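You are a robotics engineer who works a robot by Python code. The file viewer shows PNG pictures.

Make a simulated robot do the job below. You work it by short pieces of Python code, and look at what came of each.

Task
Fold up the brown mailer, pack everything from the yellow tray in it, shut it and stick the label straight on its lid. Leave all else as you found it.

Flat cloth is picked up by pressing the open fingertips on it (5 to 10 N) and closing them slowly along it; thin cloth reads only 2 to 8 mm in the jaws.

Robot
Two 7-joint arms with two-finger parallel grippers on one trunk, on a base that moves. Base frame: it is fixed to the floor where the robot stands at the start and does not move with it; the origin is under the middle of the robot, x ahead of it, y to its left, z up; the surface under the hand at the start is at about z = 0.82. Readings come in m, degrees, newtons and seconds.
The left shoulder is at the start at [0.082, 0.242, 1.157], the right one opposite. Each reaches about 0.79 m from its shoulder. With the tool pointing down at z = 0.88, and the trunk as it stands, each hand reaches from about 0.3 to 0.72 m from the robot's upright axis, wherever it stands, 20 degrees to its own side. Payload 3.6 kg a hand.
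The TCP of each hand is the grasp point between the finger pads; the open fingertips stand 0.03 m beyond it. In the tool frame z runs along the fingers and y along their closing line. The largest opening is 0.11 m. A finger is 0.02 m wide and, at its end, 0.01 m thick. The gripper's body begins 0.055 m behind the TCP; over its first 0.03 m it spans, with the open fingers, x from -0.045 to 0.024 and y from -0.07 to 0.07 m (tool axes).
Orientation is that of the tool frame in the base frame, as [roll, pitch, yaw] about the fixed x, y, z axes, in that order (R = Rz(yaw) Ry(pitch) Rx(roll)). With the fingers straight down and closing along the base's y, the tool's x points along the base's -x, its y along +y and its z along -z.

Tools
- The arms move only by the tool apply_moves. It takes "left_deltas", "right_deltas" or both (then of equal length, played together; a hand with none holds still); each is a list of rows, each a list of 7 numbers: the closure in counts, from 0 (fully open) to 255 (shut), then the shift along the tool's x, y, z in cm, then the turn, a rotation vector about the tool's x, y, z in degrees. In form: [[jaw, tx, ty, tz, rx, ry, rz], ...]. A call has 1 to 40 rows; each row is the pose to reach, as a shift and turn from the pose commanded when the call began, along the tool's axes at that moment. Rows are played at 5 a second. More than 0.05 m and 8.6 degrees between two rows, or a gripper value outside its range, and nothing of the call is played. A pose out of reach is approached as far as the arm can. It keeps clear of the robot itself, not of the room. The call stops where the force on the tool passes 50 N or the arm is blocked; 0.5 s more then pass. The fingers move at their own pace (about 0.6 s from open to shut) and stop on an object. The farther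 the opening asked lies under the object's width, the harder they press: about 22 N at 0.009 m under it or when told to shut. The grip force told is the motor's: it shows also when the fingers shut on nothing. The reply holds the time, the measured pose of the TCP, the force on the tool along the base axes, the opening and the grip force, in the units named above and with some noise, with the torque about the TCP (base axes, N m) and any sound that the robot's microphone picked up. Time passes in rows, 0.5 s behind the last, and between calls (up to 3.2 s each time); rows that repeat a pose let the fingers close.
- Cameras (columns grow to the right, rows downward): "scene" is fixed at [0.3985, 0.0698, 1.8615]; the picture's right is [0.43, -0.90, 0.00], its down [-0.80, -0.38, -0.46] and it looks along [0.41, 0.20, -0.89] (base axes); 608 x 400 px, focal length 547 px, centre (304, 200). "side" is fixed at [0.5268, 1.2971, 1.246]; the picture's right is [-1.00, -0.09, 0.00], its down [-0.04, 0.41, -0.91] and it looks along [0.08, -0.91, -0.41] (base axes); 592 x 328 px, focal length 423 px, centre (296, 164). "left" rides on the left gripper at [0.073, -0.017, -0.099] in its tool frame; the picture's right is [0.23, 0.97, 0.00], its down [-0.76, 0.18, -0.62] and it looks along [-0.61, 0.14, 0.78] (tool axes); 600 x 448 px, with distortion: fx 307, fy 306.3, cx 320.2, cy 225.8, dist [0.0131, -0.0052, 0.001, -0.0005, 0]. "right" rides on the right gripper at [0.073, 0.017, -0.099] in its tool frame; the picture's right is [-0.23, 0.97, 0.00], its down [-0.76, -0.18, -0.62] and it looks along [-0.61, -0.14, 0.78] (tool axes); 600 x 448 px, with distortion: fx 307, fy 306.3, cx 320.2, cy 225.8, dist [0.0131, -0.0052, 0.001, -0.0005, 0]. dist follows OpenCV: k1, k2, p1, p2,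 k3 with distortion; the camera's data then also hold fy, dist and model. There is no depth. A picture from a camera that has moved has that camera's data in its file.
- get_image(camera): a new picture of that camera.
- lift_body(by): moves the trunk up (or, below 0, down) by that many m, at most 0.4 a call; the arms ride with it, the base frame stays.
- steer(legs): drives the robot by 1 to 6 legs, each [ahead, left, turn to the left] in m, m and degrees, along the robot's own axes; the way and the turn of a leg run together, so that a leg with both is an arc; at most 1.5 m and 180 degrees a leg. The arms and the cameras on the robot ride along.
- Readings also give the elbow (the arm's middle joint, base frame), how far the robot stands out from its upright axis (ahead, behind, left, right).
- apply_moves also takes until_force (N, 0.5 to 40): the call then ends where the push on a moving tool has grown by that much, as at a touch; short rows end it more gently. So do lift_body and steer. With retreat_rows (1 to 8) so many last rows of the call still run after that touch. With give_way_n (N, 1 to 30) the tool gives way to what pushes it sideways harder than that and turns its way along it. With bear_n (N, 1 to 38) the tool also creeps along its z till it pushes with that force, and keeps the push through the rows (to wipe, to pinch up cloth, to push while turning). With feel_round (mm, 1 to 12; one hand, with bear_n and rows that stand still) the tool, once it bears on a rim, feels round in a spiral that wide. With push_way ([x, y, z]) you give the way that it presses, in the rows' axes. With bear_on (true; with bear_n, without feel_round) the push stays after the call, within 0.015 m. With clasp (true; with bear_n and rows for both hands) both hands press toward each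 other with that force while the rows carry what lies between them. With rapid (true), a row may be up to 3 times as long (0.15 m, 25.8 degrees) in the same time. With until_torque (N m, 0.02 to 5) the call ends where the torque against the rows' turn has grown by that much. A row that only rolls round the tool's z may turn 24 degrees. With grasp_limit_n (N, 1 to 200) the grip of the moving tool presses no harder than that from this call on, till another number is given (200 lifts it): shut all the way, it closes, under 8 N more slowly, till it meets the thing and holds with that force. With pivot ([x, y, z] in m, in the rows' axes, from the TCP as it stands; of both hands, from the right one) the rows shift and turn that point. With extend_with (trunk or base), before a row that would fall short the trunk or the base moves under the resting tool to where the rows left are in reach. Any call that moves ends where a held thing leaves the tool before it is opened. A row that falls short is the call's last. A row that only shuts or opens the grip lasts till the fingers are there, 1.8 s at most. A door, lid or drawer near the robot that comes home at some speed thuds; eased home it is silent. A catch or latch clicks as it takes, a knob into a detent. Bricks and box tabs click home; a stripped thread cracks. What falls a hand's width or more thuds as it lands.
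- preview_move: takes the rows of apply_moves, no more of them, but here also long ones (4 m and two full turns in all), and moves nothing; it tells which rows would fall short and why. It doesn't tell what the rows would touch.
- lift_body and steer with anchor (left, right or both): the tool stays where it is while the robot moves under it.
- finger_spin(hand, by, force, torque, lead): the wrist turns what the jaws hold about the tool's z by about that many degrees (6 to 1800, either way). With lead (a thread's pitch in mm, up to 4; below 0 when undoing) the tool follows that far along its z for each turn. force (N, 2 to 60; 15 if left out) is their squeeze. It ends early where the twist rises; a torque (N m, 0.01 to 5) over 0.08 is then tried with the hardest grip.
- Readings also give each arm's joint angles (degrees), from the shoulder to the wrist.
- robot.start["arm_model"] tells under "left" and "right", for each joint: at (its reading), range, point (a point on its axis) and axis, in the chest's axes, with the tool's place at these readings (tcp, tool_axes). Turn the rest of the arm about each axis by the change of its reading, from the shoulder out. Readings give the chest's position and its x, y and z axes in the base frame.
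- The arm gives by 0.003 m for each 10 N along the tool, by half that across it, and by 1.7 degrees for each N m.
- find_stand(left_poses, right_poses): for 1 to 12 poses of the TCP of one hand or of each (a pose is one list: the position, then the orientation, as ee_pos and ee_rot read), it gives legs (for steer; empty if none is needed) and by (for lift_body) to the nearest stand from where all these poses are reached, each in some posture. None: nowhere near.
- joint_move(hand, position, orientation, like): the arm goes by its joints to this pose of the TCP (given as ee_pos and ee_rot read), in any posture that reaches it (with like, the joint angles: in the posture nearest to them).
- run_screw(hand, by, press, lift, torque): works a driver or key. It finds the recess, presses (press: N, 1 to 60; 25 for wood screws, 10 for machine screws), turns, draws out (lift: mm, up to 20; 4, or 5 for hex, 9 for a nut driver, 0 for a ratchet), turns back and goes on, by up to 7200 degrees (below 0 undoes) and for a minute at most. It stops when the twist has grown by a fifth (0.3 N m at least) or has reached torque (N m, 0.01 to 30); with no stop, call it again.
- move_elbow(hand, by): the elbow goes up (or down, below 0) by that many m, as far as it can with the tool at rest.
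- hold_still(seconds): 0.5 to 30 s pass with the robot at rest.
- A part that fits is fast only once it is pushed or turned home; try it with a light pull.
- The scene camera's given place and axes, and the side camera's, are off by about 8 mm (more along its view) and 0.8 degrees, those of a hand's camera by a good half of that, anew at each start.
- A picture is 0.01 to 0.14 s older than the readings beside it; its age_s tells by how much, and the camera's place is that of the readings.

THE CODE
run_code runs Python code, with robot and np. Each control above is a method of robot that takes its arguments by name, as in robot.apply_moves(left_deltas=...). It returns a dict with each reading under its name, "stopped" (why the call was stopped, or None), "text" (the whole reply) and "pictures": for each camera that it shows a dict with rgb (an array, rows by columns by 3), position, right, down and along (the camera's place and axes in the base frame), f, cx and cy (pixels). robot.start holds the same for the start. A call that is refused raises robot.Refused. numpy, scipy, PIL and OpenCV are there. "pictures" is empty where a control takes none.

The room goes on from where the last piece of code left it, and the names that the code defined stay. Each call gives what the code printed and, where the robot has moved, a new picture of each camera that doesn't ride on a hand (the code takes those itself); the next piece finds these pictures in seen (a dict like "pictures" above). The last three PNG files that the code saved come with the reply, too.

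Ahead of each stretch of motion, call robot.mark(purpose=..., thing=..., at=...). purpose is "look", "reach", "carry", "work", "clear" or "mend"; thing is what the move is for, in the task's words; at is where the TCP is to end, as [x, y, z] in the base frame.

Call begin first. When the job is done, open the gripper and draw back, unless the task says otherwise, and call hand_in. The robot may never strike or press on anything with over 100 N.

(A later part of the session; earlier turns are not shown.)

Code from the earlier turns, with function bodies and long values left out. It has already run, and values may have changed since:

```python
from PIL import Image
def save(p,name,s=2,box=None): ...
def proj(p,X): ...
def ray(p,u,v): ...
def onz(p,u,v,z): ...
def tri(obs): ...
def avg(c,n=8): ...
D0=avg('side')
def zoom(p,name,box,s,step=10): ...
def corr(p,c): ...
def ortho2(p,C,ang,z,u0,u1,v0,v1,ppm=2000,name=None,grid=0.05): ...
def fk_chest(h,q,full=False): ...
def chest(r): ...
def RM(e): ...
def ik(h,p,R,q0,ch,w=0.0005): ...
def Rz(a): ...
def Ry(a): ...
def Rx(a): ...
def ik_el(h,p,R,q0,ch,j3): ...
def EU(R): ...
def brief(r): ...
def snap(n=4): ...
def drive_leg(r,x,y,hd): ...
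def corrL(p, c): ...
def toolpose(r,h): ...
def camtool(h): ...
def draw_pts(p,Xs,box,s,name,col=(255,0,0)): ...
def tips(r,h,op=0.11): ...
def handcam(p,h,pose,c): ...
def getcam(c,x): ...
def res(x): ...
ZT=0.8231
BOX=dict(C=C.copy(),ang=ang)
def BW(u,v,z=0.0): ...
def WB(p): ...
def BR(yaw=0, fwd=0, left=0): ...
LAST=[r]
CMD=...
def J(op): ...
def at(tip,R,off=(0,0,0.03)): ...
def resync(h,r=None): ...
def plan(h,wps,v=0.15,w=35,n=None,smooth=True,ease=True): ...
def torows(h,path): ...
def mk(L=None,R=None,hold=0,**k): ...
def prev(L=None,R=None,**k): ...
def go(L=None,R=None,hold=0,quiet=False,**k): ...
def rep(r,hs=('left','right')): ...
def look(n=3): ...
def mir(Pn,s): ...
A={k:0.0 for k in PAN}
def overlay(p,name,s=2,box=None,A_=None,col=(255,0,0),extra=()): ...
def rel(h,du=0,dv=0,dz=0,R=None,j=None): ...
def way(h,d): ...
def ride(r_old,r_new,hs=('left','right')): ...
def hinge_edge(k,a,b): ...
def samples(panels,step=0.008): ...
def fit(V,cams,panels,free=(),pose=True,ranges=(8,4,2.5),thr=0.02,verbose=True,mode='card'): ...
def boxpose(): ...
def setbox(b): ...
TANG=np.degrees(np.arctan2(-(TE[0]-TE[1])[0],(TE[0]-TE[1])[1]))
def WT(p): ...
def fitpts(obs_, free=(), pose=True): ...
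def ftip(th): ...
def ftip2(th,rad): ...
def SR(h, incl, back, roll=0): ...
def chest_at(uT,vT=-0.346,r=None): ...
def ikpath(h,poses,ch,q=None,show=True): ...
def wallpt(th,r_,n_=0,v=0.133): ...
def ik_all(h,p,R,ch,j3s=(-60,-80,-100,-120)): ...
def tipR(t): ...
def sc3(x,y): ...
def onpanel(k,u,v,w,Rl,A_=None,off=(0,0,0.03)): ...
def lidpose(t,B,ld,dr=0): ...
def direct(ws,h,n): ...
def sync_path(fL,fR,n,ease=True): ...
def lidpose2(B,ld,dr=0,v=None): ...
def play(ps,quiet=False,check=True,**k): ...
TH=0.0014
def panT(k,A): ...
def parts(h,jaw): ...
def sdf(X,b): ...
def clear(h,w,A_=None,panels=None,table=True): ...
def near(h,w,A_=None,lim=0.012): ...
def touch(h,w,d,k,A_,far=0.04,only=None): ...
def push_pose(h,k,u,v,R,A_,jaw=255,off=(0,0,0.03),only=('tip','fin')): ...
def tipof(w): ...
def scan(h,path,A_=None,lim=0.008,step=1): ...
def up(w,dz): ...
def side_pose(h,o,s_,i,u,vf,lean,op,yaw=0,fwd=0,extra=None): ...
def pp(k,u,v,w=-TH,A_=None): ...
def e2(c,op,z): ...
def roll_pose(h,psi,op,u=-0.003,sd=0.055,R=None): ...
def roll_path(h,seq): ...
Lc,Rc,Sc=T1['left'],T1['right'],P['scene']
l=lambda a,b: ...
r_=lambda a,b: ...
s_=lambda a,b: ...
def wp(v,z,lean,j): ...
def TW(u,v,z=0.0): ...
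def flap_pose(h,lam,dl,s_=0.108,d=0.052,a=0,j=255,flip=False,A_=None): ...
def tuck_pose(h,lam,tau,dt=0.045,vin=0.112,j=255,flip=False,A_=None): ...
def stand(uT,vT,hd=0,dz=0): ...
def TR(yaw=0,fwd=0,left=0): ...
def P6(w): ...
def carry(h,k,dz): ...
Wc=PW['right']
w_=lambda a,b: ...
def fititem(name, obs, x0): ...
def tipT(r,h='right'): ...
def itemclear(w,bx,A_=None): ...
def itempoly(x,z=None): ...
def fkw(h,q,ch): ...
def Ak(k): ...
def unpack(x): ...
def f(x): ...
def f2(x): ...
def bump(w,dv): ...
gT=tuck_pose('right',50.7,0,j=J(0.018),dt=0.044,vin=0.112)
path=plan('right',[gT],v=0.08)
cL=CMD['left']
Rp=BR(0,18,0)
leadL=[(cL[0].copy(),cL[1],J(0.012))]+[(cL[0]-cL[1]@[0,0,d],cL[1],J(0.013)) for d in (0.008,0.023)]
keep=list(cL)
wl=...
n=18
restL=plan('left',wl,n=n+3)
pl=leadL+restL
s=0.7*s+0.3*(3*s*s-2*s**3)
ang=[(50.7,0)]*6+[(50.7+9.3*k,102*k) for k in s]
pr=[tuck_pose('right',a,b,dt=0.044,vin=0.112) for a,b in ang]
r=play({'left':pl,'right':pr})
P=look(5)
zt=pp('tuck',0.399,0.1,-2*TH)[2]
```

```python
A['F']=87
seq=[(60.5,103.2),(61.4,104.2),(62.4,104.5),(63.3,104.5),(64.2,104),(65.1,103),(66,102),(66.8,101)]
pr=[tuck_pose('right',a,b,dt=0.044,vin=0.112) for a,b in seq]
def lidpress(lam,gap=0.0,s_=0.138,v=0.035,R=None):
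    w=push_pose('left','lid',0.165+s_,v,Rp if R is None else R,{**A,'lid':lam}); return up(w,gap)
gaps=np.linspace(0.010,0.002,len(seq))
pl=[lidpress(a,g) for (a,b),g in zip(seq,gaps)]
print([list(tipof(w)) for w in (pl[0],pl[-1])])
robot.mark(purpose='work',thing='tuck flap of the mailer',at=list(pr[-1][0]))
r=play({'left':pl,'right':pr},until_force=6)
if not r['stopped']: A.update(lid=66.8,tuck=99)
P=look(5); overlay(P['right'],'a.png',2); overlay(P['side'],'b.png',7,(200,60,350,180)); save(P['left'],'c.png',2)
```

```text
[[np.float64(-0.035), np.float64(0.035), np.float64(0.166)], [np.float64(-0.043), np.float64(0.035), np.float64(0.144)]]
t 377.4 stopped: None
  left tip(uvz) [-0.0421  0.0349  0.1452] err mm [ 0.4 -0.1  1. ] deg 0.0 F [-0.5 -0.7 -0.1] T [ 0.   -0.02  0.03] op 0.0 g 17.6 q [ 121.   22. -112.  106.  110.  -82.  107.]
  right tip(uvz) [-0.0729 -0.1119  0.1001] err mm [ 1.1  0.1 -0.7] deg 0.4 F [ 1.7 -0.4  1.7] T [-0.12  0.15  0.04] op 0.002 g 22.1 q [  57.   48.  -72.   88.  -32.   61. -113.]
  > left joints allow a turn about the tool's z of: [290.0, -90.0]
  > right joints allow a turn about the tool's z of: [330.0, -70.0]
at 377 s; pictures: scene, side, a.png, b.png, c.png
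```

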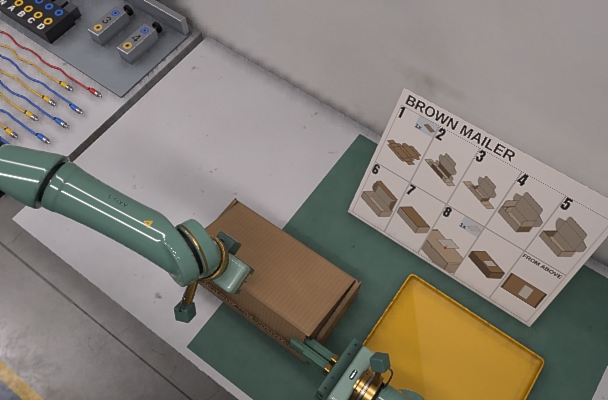

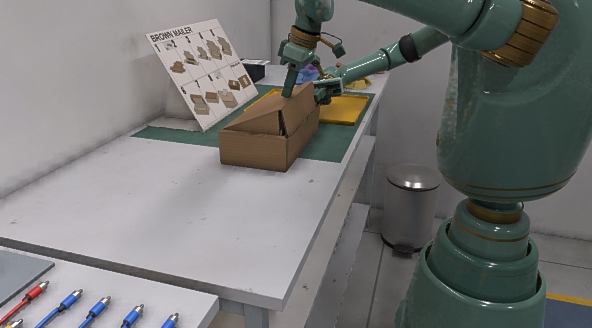

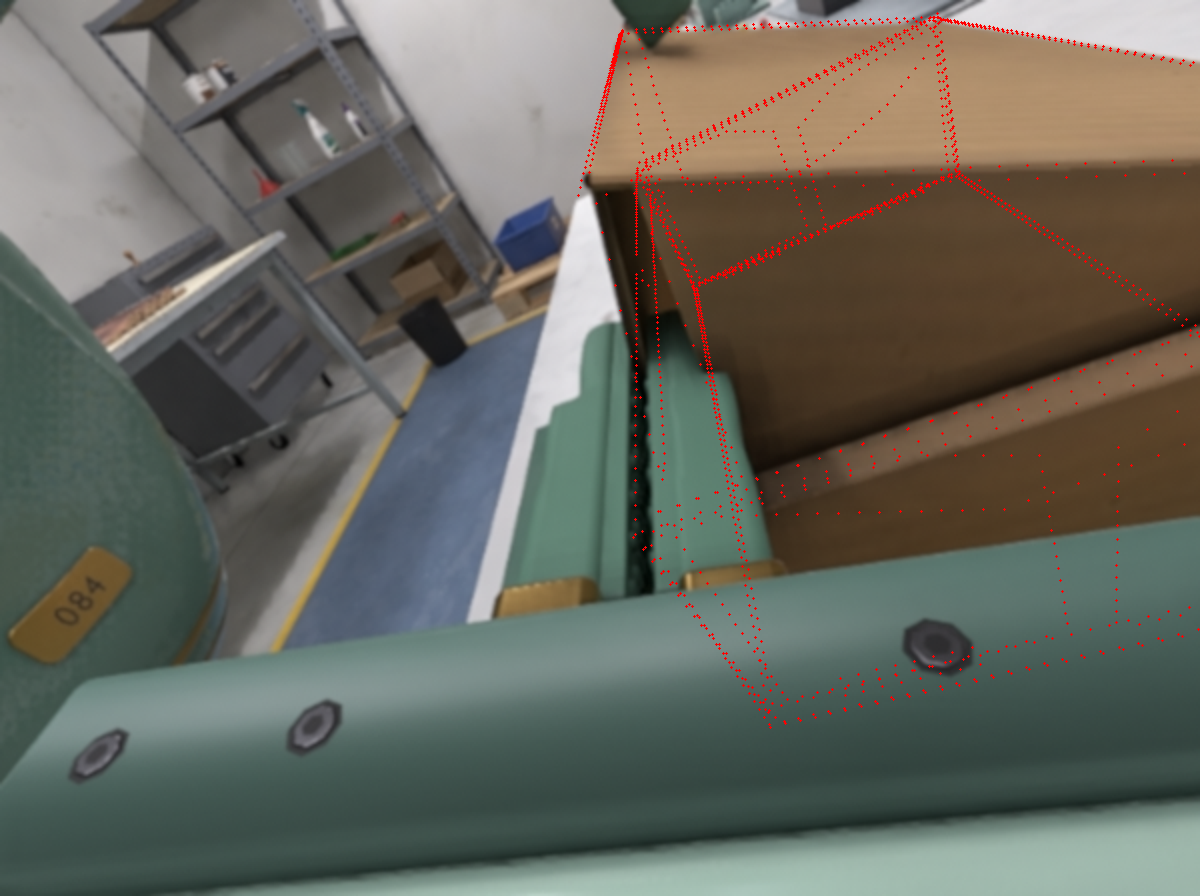

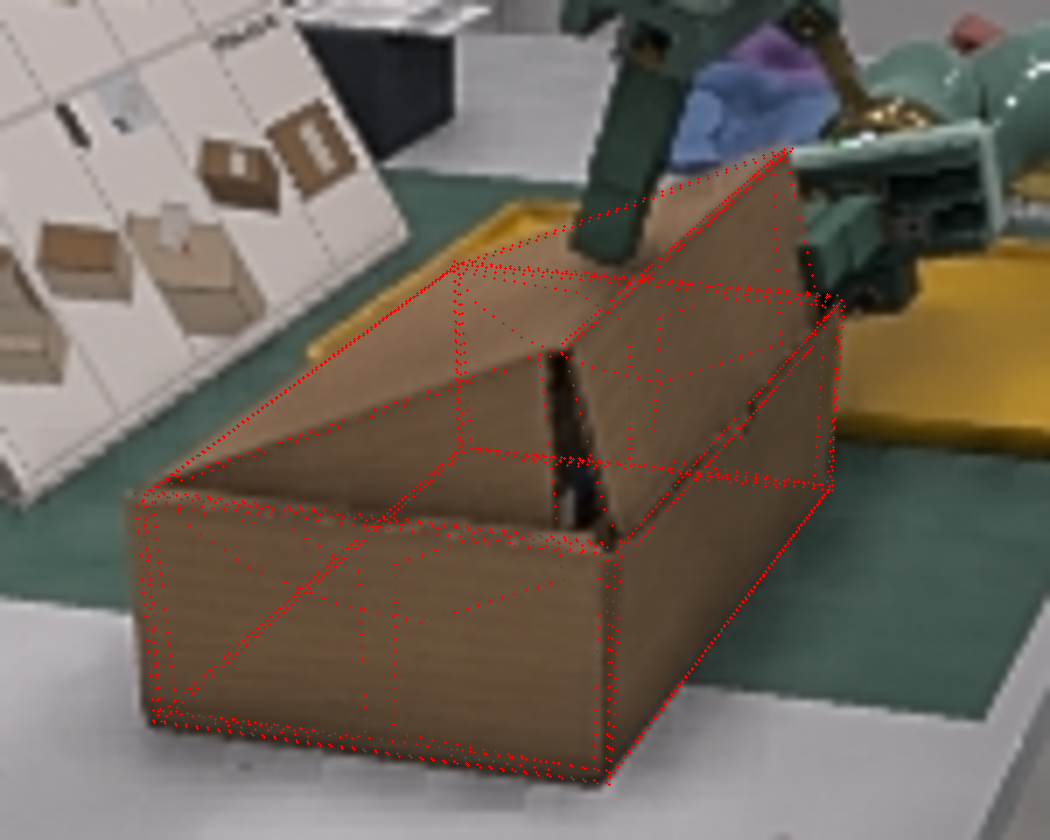

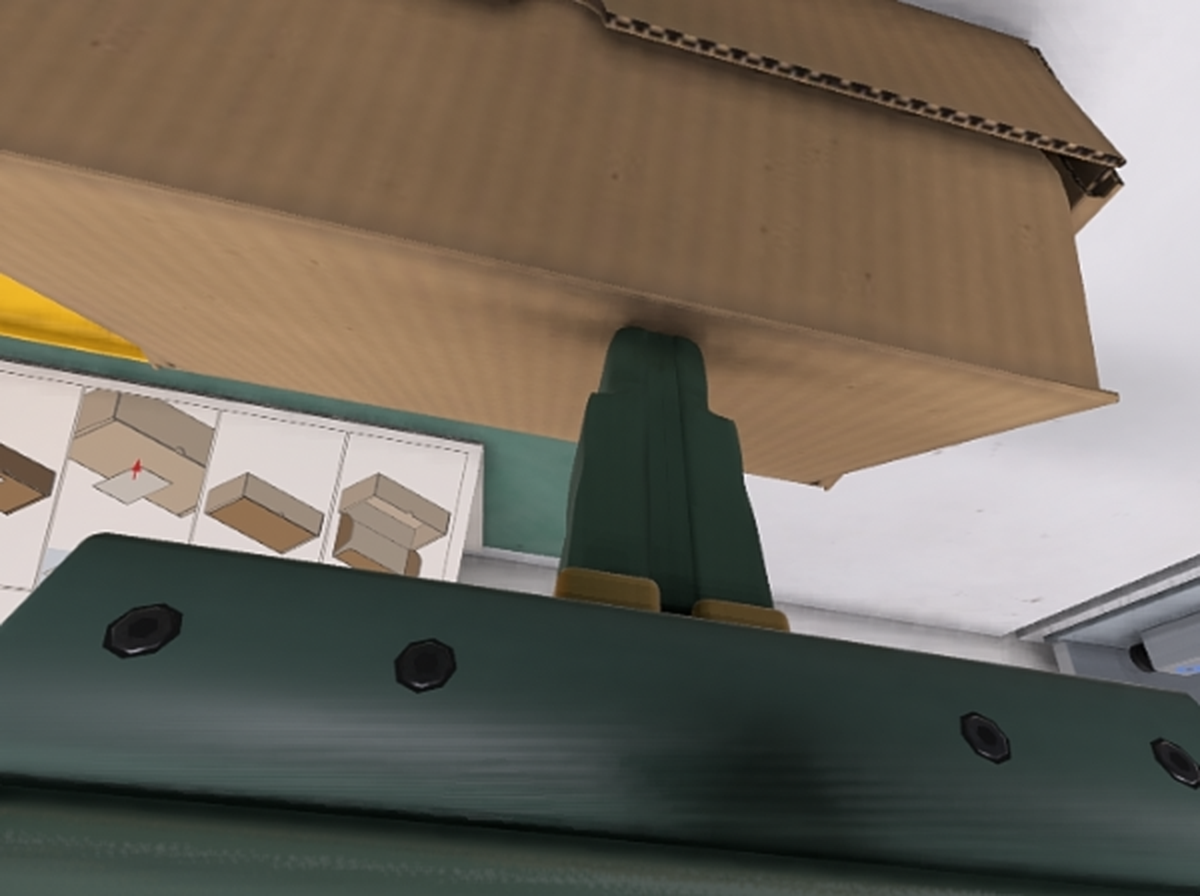

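```python
p0,R0,_=CMD['right']; j=J(0.006); o=R0@[0,-0.001,0]
pr=[(p0,R0,255),(p0+o,R0,j),(p0+o,R0,j)]+[(p0+o-R0@[0,0,d]+[0,0,z],R0,j) for d,z in [(0.005,0.0005),(0.014,0.001),(0.026,0.0015),(0.042,0.004),(0.056,0.009),(0.064,0.014)]]
pl=[lidpress(66.8,0.0),lidpress(66.8,-0.001)]; pl+=[pl[-1]]*(len(pr)-2)
robot.mark(purpose='clear',thing='tuck flap of the mailer',at=list(pr[-1][0]))
r=play({'left':pl,'right':pr})
P=look(5); overlay(P['right'],'a.png',2); overlay(P['side'],'b.png',7,(200,60,350,180)); overlay(P['left'],'c.png',2)
```

```text
t 380.3 stopped: None
  left tip(uvz) [-0.0439  0.0349  0.1428] err mm [-1.4 -0.   1.6] deg 0.2 F [ 0.5 -0.3  3.4] T [-0.01  0.02  0.01] op 0.0 g 17.1 q [ 121.   22. -112.  106.  110.  -81.  107.]
  right tip(uvz) [-0.0746 -0.1758  0.1143] err mm [ 0.2  0.2 -0.4] deg 0.3 F [0.2 0.  0.4] T [-0.04  0.01 -0.01] op 0.0061 g 0.0 q [  57.   55.  -70.   87.  -33.   70. -116.]
  > left joints allow a turn about the tool's z of: [290.0, -90.0]
  > right joints allow a turn about the tool's z of: [330.0, -60.0]
at 380 s; pictures: scene, side, a.png, b.png, c.png
```

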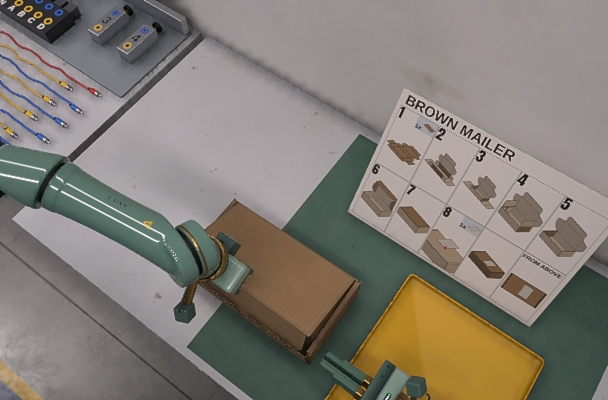

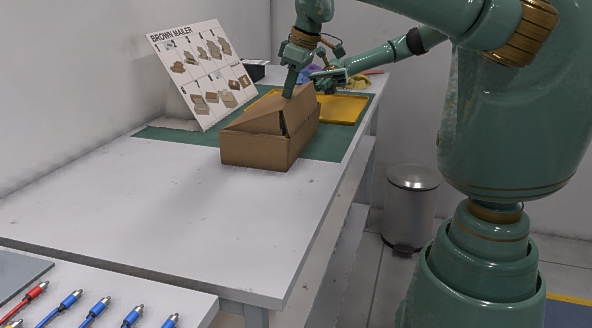

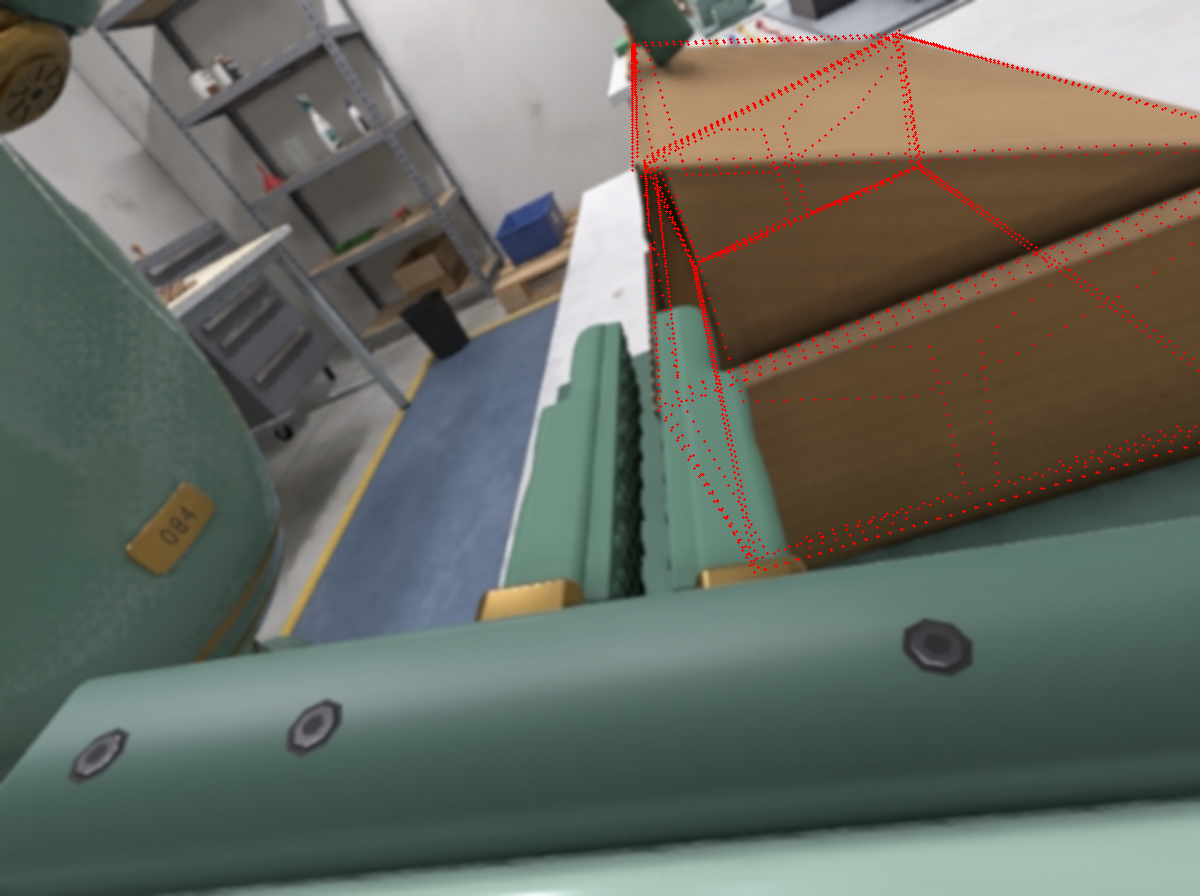

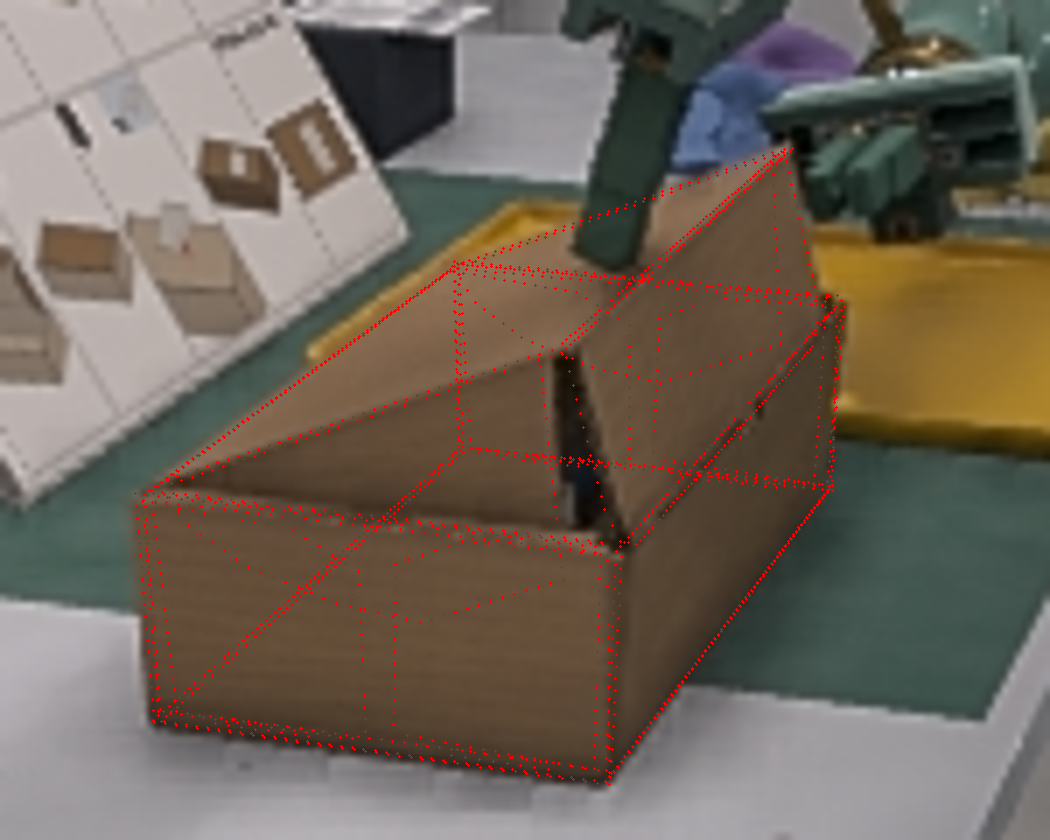

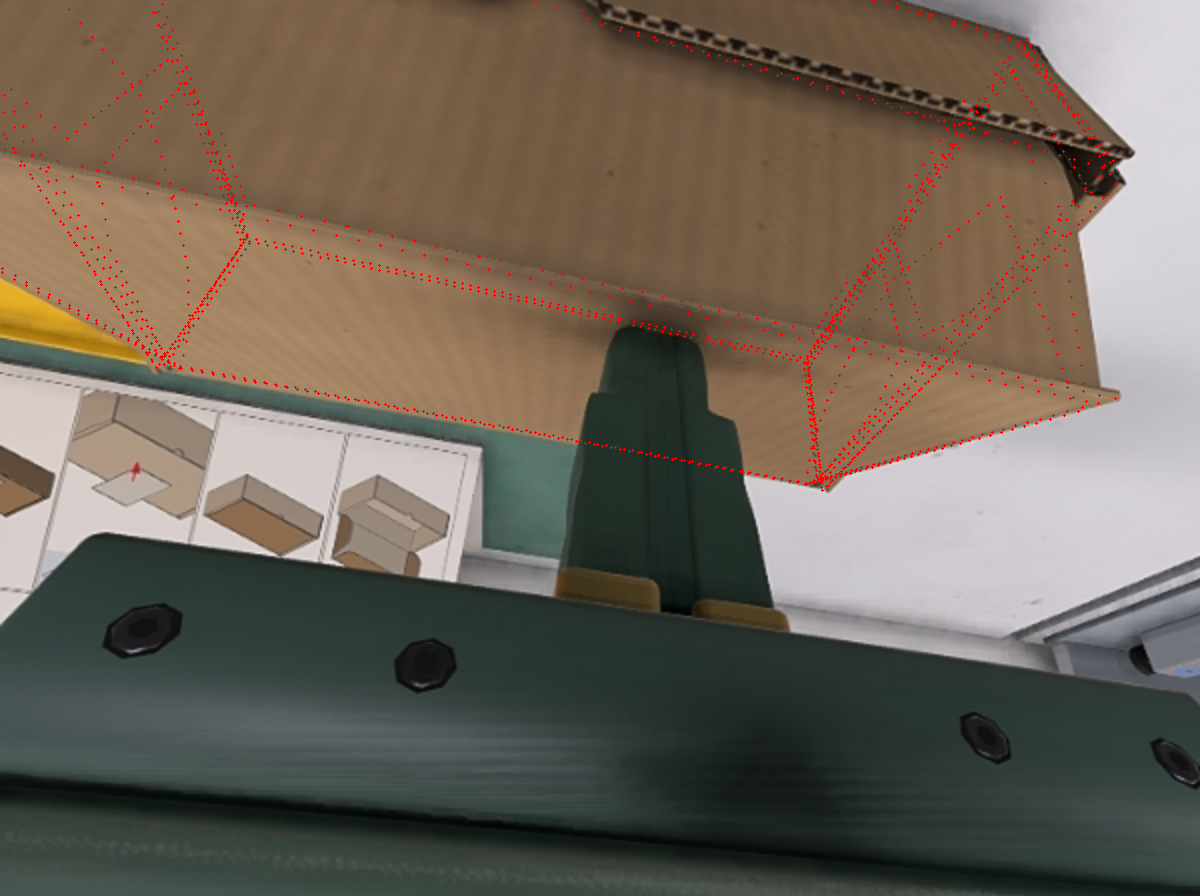

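```python
lams=[68.5,70.2,72,73.8,75.6,77.4,79.2,81,82.8,84.6,86.4,88,89.3,90.4,91.4,92.3,93.1]
pl=[lidpress(a,-0.001) for a in lams]
robot.mark(purpose='work',thing='lid of the mailer',at=list(pl[-1][0]))
r=play({'left':pl},until_force=12)
A.update(lid=90.5,tuck=88,F=85.5,dL=89,dR=89)
P=look(5); overlay(P['right'],'a.png',2); save(P['side'],'b.png',7,(200,60,350,180)); save(P['left'],'c.png',2)
```

```text
t 383.9 stopped: None
  left tip(uvz) [-0.0575  0.0335  0.0822] err mm [-1.4 -1.4  5.9] deg 0.3 F [-1.3  1.3 11.9] T [0.04 0.06 0.01] op 0.0 g 17.5 q [ 115.   20. -117.  108.   99.  -76.  112.]
  right tip(uvz) [-0.0751 -0.1758  0.1146] err mm [-0.3  0.2 -0.1] deg 0.3 F [ 0.  -0.1 -0.6] T [-0.02  0.02  0.  ] op 0.0061 g 0.0 q [  57.   55.  -70.   87.  -33.   71. -116.]
  > left joints allow a turn about the tool's z of: [280.0, -60.0]
at 384 s; pictures: scene, side, a.png, b.png, c.png
```

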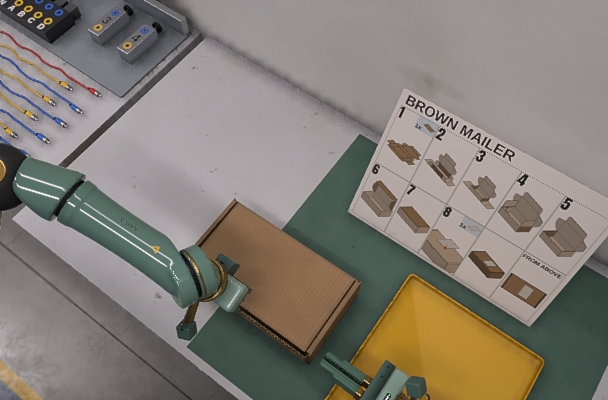

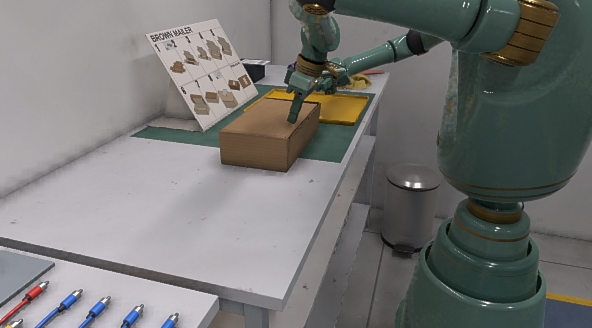

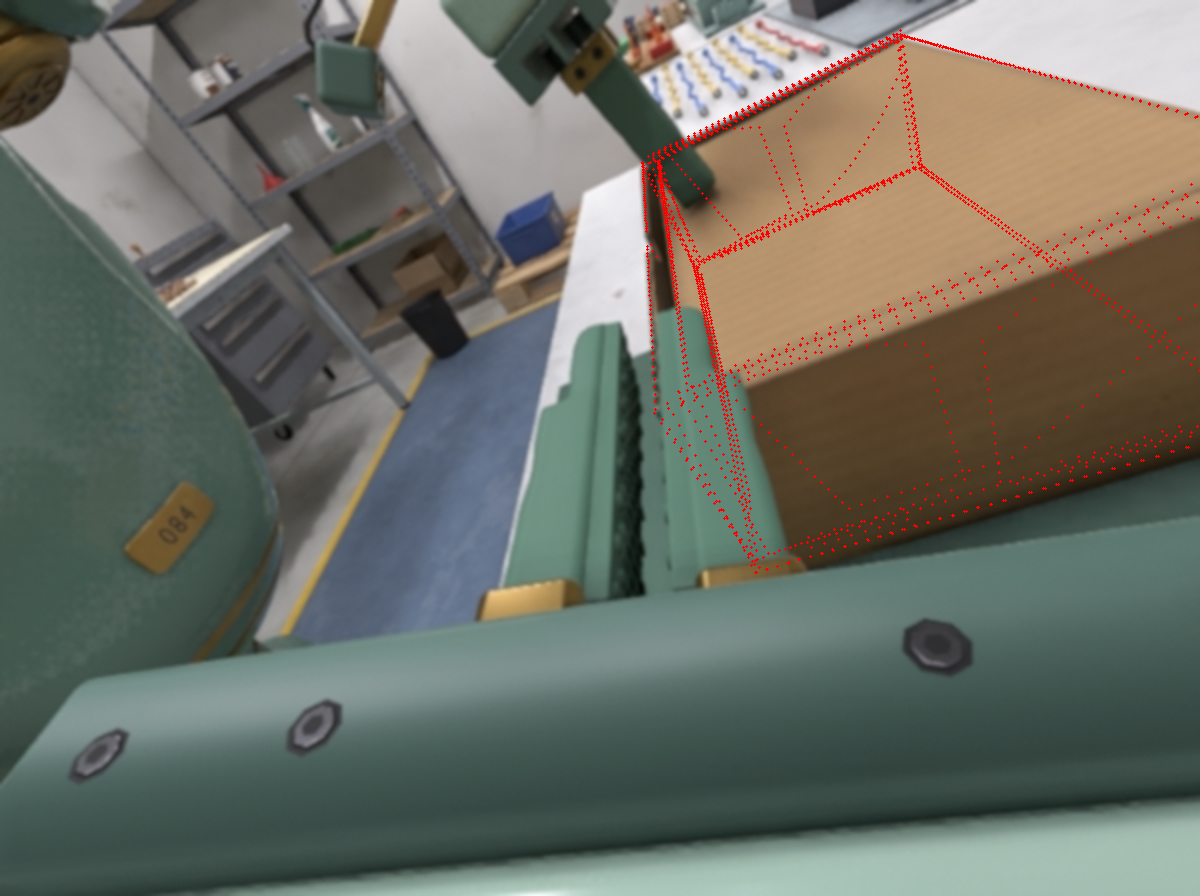

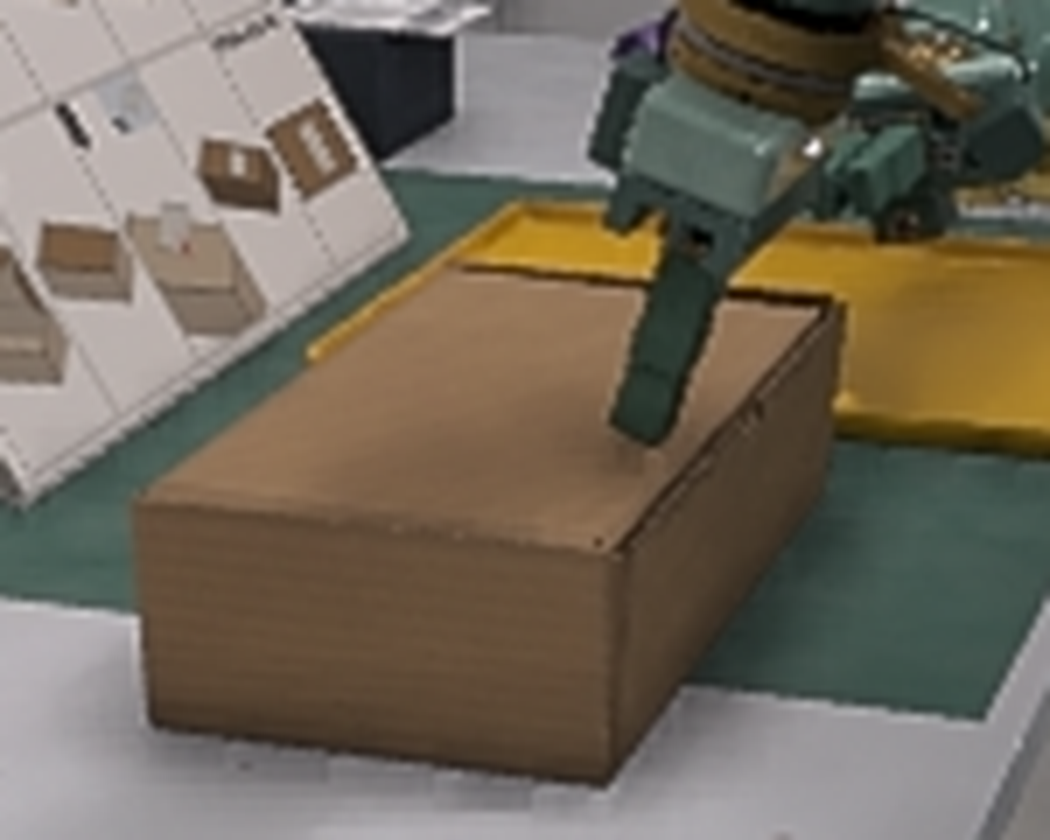

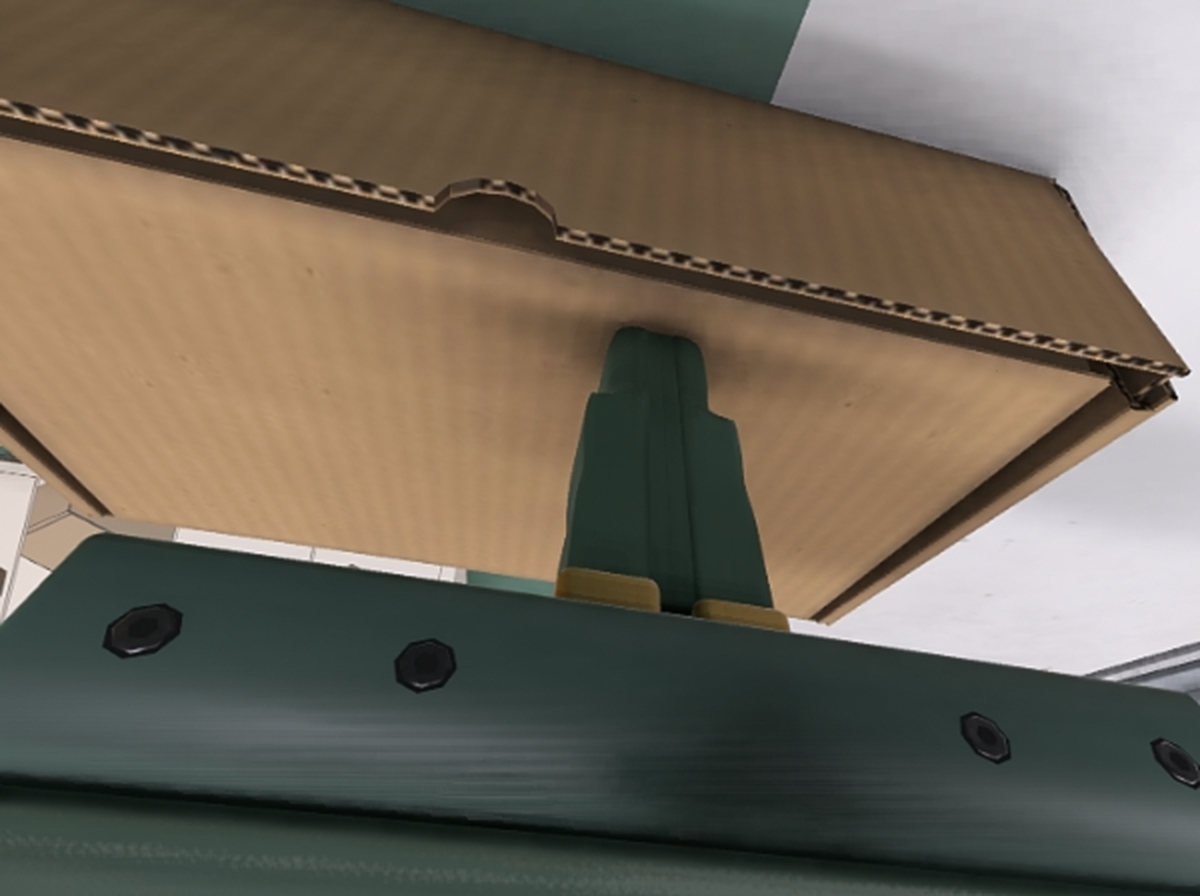

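```python
cands=[]
for k,v in list(globals().items()):
    if isinstance(v,dict):
        if 'rgb' in v and 'position' in v: cands.append((k,v))
        else:
            for kk,vv in v.items():
                if isinstance(vv,dict) and 'rgb' in vv and 'position' in vv: cands.append((k+'.'+str(kk),vv))
Xl=np.array([0.85,-0.5,0.89])
for k,c in cands:
    d=(Xl-c['position']); 
    if d@c['along']>0.5*np.linalg.norm(d):
        uv=proj(c,Xl)
        if -30<uv[0]<c['rgb'].shape[1]+30 and -30<uv[1]<c['rgb'].shape[0]+30 and 'side' not in k: print(k,np.round(uv),np.round(np.linalg.norm(d),2))
Ps=look(12); zoom(Ps['side'],'a.png',(225,45,295,100),14)
print([np.round(WT(onz(Ps['side'],*px,0.8205)),3) for px in [(254.5,83),(265,77)]])
```

```text
D0 [257.  65.] 1.86
Dc [260.  61.] 1.86
V1.left [412. 442.] 0.83
V3.left [312. 461.] 1.15
V4.left [310. 465.] 1.15
V5.left [311. 465.] 1.15
V6.left [343. 468.] 1.17
V7.left [409. 472.] 1.18
V8.left [321. 467.] 1.18
V9.left [321. 467.] 1.18
V10.left [322. 467.] 1.18
V11.left [315. 467.] 1.17
V12.left [308. 443.] 1.21
V13.left [307. 443.] 1.21
V14.left [324. 358.] 1.4
V19.left [189.  28.] 1.25
V20.left [188.  29.] 1.24
V21.left [188.  28.] 1.24
V22.left [190.  38.] 1.25
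V23.left [208.  99.] 1.28
V24.left [189.  -9.] 1.23
V25.left [187. -10.] 1.23
V26.left [188.  -9.] 1.23
V27.left [187. -10.] 1.23
V28.left [188.  -9.] 1.24
T1.left [413. 448.] 0.83
Lc [413. 448.] 0.83
PW.right [ 75. 427.] 0.68
Wc [ 75. 427.] 0.68
[array([ 0.511, -1.15 ,  0.   ]), array([ 0.508, -1.262,  0.   ])]
at 384 s; pictures: a.png
```

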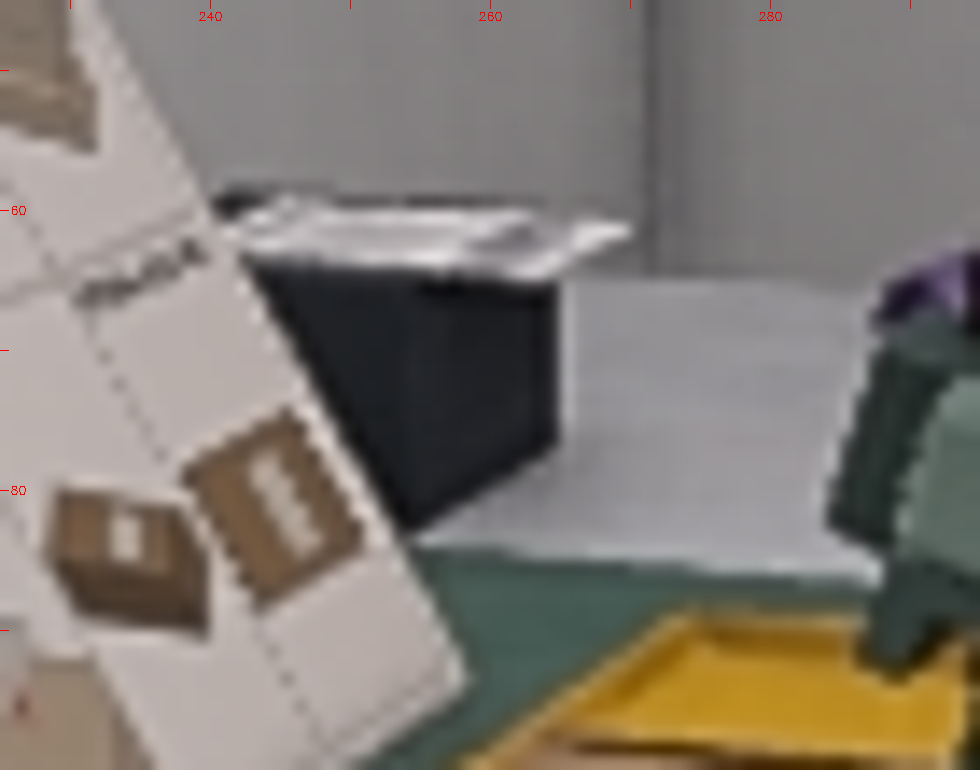

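```python
ims=[]
for k in ['V19','V22','V23']:
    c=globals()[k]['left']; uv=proj(c,Xl); b=(int(uv[0])-30,int(uv[1])-25,int(uv[0])+30,int(uv[1])+25)
    ims.append(np.array(Image.fromarray(c['rgb']).crop(b).resize((480,400),Image.BICUBIC)))
Image.fromarray(np.hstack(ims)).save('a.png')
sp=robot.start['pictures']; print(sp.keys())
c=Ps['side']
for nm,px,z in [('block FL bottom',(254.5,83),0),('block FR bottom',(265,77),0)]: print(nm,np.round(WT(onz(c,*px,0.8205+z)),3))
for z in (0.06,0.07,0.08):
    print(z,[np.round(WT(onz(c,*px,0.8205+z)),3) for px in [(254.3,65),(262.7,65.2),(270,61.3),(241,62)]])
```

```text
dict_keys(['scene', 'right', 'left', 'side'])
block FL bottom [ 0.511 -1.15   0.   ]
block FR bottom [ 0.508 -1.262  0.   ]
0.06 [array([ 0.534, -1.212,  0.06 ]), array([ 0.499, -1.218,  0.06 ]), array([ 0.498, -1.304,  0.06 ]), array([ 0.613, -1.253,  0.06 ])]
0.07 [array([ 0.516, -1.166,  0.07 ]), array([ 0.481, -1.173,  0.07 ]), array([ 0.481, -1.257,  0.07 ]), array([ 0.592, -1.207,  0.07 ])]
0.08 [array([ 0.497, -1.121,  0.08 ]), array([ 0.464, -1.128,  0.08 ]), array([ 0.463, -1.209,  0.08 ]), array([ 0.571, -1.16 ,  0.08 ])]
at 384 s; pictures: a.png
```

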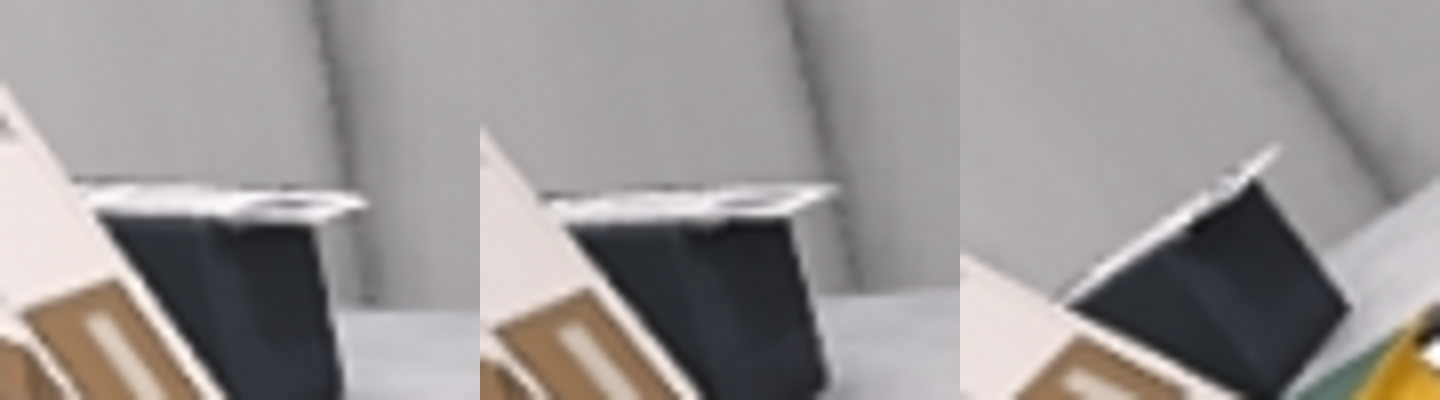

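```python
def LR(pitch,side=1,yaw=0,ang=None):
    R0=np.array([[0,side,0],[0,0,side],[1,0,0.]]).T
    return Rz((TANG if ang is None else ang)+yaw)@Ry(pitch)@R0
c=Ps['side']; print('bin',[np.round(WT(onz(c,*px,0.0)),2) for px in [(388,245),(405,255),(432,245)]])
print('rags',[np.round(WT(onz(Wc,a/2,b/2,0.8205+0.01)),3) for a,b in [(0,510),(133,622),(120,670),(0,735)]])
print('rags',[np.round(WT(onz(D0,a,b,0.8205+0.005)),3) for a,b in [(287,82),(325,85),(326,86),(368,90)]] if 'position' in D0 else '')
for vT in (-0.80,-0.88):
  ch=stand(-0.358,vT)
  for side in (1,-1):
    print('stand',vT,'side',side); R_=LR(12,side); ik_all('right',at(TW(0.498,-1.203,0.073),R_),R_,ch,j3s=(-70,-100))
for vT in (-0.62,-0.70,-0.80):
  ch=stand(-0.358,vT)
  for side in (1,-1):
    print('place',vT,'side',side); R_=LR(12,side); ik_all('right',at(BW(-0.035,0,0.10),R_),R_,ch,j3s=(-70,-100))
```

```text
bin [array([-0.08, -1.36, -0.82]), array([-0.17, -1.3 , -0.82]), array([-0.29, -1.42, -0.82])]
rags [array([ 0.233, -1.155,  0.01 ]), array([ 0.334, -1.157,  0.01 ]), array([ 0.378, -1.203,  0.01 ]), array([ 0.43 , -1.351,  0.01 ])]
rags [array([ 0.393, -1.259,  0.005]), array([ 0.226, -1.253,  0.005]), array([ 0.219, -1.238,  0.005]), array([ 0.045, -1.221,  0.005])]
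stand -0.8 side 1
stand -0.8 side -1
stand -0.88 side 1
stand -0.88 side -1
place -0.62 side 1
    [ 38.  -5. -70.  97. 102. 100. -53.] OK el [-0.32 -0.27  0.07]
    [  38.   -5.  -70.   97.  -17. -100. -172.] OK el [-0.32 -0.27  0.07]
    [  70.   -2. -100.   97.  118.  127.  -38.] OK el [-0.21 -0.29  0.18]
    [  70.   -2. -100.   97.   28. -127. -128.] OK el [-0.21 -0.29  0.18]
place -0.62 side -1
    [ 38.  -5. -70.  97. 102.  99. 127.] OK el [-0.32 -0.27  0.07]
    [ 38.  -5. -70.  97. -17. -99.   8.] OK el [-0.32 -0.27  0.07]
    [  70.   -2. -100.   97.  118.  127.  142.] OK el [-0.21 -0.29  0.18]
    [  70.   -2. -100.   97.   28. -127.   52.] OK el [-0.21 -0.29  0.18]
place -0.7 side 1
    [ 39. -20. -70.  78.  99.  96. -47.] OK el [-0.33 -0.28  0.1 ]
    [  39.  -20.  -70.   78.  -23.  -96. -169.] OK el [-0.33 -0.27  0.1 ]
    [  70.  -17. -100.   78.  124.  120.  -33.] OK el [-0.23 -0.29  0.19]
    [  70.  -17. -100.   78.   26. -120. -131.] OK el [-0.23 -0.29  0.19]
place -0.7 side -1
    [ 39. -20. -70.  78.  99.  96. 133.] OK el [-0.33 -0.28  0.1 ]
    [ 39. -20. -70.  78. -23. -96.  11.] OK el [-0.33 -0.28  0.1 ]
    [-100.  -89.  -70.   78.  -76.   35. -125.] - el [-0.46 -0.09  0.32]
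    [  70.  -17. -100.   78.  124.  120.  147.] OK el [-0.23 -0.29  0.19]
    [  70.  -17. -100.   78.   26. -120.   49.] OK el [-0.23 -0.29  0.19]
place -0.8 side 1
    [ 48. -43. -70.  37. 100.  88. -28.] - el [-0.34 -0.27  0.18]
    [  48.  -43.  -70.   37.  -29.  -88. -156.] - el [-0.34 -0.27  0.18]
    [  66.  -42. -100.   37.  135.   98.  -20.] - el [-0.3  -0.28  0.21]
    [  66.  -42. -100.   37.   15.  -98. -140.] - el [-0.3  -0.28  0.21]
place -0.8 side -1
    [ 48. -43. -70.  37. 100.  88. 152.] - el [-0.34 -0.27  0.18]
    [ 48. -43. -70.  37. -29. -88.  24.] - el [-0.34 -0.27  0.18]
    [-108. -103.  -70.   37.  -65.   58. -163.] - el [-0.4  -0.21  0.28]
    [  66.  -42. -100.   37.  135.   98.  160.] - el [-0.3  -0.28  0.21]
    [  66.  -42. -100.   37.   15.  -98.   40.] - el [-0.3  -0.28  0.21]
at 384 s; pictures: none, as the robot has not moved
```

```python
for pit in (8,15,22):
    R_=LR(pit,1); w=(at(TW(0.50,-1.203,0.073),R_),R_)
    print(pit,robot.find_stand(right_poses=[P6(w),P6((w[0]-R_@[0,0,0.06],R_))])['text'].replace('\n',' '))
    for uT,vT,dz,hd in [(-0.358,-0.95,0,0),(-0.32,-0.95,0,0),(-0.358,-0.95,-0.1,0),(-0.33,-0.95,-0.1,0),(-0.33,-0.93,-0.15,0),(-0.34,-0.95,-0.08,10)]:
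        q,e=ik('right',w[0],R_,np.array([60,10,-80,40,100,80,-50.]),stand(uT,vT,hd,dz)); print('   ',uT,vT,dz,hd,np.round(q),round(e,2))
print(LAST[0]['text'])
```

```text
8 legs: [[0.075, -0.15, 0.0]] by: -0.2
    -0.358 -0.95 0 0 [ 73.   5. -48.  11.  62.  13.  69.] 0.43
    -0.32 -0.95 0 0 [ 62.  20. -55.  48. 132.  23.   2.] 0.0
    -0.358 -0.95 -0.1 0 [ 75.  20. -59.  46. 161.  24. -22.] 0.0
    -0.33 -0.95 -0.1 0 [ 71.  27. -60.  60. 160.  32. -25.] 0.0
    -0.33 -0.93 -0.15 0 [ 115.   22. -146.   64.  163.   38.   47.] 0.14
    -0.34 -0.95 -0.08 10 [ 64.  43. -58.  70. 156.  36. -17.] 0.0
15 legs: [[0.075, -0.15, 0.0]] by: -0.2
    -0.358 -0.95 0 0 [ 74.   6. -41.  15. 134.   5.  -5.] 0.0
    -0.32 -0.95 0 0 [ 66.  23. -61.  51. 159.  27. -21.] 0.0
    -0.358 -0.95 -0.1 0 [  85.  -21.   81.   46.  163.   30. -171.] 0.09
    -0.33 -0.95 -0.1 0 [  70.  -22.   50.   60.  163.   40. -148.] 0.44
    -0.33 -0.93 -0.15 0 [  69.  -16.   36.   64.  163.   49. -138.] 0.0
    -0.34 -0.95 -0.08 10 [ 113.   35. -146.   71.  163.   40.   41.] 0.45
22 legs: [[0.075, -0.15, 0.0]] by: -0.2
    -0.358 -0.95 0 0 [  80.   -1.   40.    6.  163.    8. -117.] 0.0
    -0.32 -0.95 0 0 [  73.  -22.   70.   51.  163.   33. -162.] 0.43
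    -0.358 -0.95 -0.1 0 [  72.   -6.   19.   43.  163.   42. -116.] 0.0
    -0.33 -0.95 -0.1 0 [  64.   -6.   15.   59.  163.   51. -117.] 0.0
    -0.33 -0.93 -0.15 0 [  67.   -3.   13.   61.  163.   59. -118.] 0.0
    -0.34 -0.95 -0.08 10 [  59.   -4.   30.   70.  163.   55. -129.] 0.0
time: 383.9
left_ee_pos: [0.6199, 0.3151, 0.9338]
left_ee_rot: [-179.8, 18.2, 168.2]
left_wrist_force: [-1.0, 1.5, 11.9]
left_ft_torque: [0.05, 0.05, 0.01]
left_opening: 0.0
left_gripper_force: 17.5
left_joint angles: [114.9, 20.5, -116.7, 108.3, 99.2, -76.2, 112.3]
left_elbow: [0.5549, 0.5931, 1.2294]
right_ee_pos: [0.5629, 0.0824, 0.9379]
right_ee_rot: [-91.4, -78.0, -10.4]
right_wrist_force: [0.0, -0.1, -0.6]
right_ft_torque: [-0.02, 0.02, 0.0]
right_opening: 0.0061
right_gripper_force: 0.0
right_joint angles: [57.2, 54.7, -69.7, 86.7, -33.1, 70.6, -116.3]
right_elbow: [0.2592, -0.1687, 1.033]
left joints allow a turn about the tool's z of: [280.0, -60.0]
trunk travel left (down, up): [-0.277, 0.486]
robot x, y, heading: [0.1231, 0.3505, -11.4]
stands out: [0.545, 0.316, 0.393, 0.552]
chest position: [0.1811, 0.336, 1.1643]
chest axes: [[0.9661, -0.1961, -0.1678], [0.1989, 0.98, 0.0001], [0.1644, -0.0335, 0.9858]]
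at 384 s; pictures: scene, side
```

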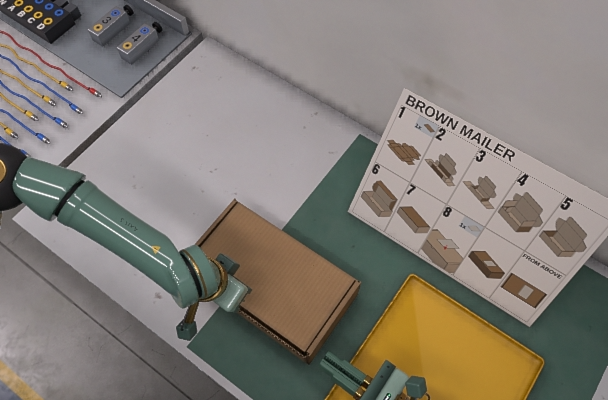

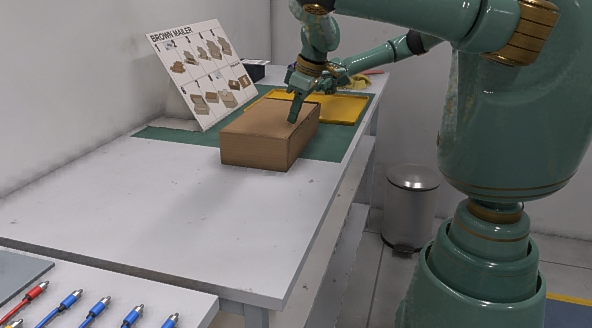

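```python
for z in (0.05,0.15,0.25,0.35):
    print(z,'right cam',[np.round(onz(Rc,a/2,b/2,z)[:2],3) for a,b in [(836,20),(828,215),(852,262),(838,120)]],'left cam',[np.round(onz(Lc,a/2,b/2,z)[:2],3) for a,b in [(403,60),(405,205),(380,238)]])
print(tri([(Lc,402/2,206/2),(Rc,860/2,259/2)]))
zoom(Ps['side'],'a.png',(240,150,592,328),3,20)
zoom(Rc,'b.png',(340,0,600,170),4,20)
```

```text
0.05 right cam [array([ 0.152, -0.084]), array([0.171, 0.188]), array([0.132, 0.281]), array([0.152, 0.046])] left cam [array([0.169, 0.028]), array([ 0.171, -0.182]), array([ 0.129, -0.249])]
0.15 right cam [array([ 0.177, -0.096]), array([0.194, 0.151]), array([0.159, 0.235]), array([0.177, 0.022])] left cam [array([0.198, 0.045]), array([ 0.2  , -0.145]), array([ 0.162, -0.205])]
0.25 right cam [array([ 0.202, -0.107]), array([0.218, 0.113]), array([0.186, 0.189]), array([ 0.202, -0.002])] left cam [array([0.228, 0.062]), array([ 0.229, -0.108]), array([ 0.195, -0.162])]
0.35 right cam [array([ 0.227, -0.119]), array([0.241, 0.076]), array([0.213, 0.143]), array([ 0.227, -0.026])] left cam [array([0.257, 0.079]), array([ 0.258, -0.071]), array([ 0.228, -0.119])]
(array([0.30306817, 0.01949174, 0.60666385]), [array([-18.2,  -2.7]), array([-16.9,   1.4])])
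at 384 s; pictures: a.png, b.png
```

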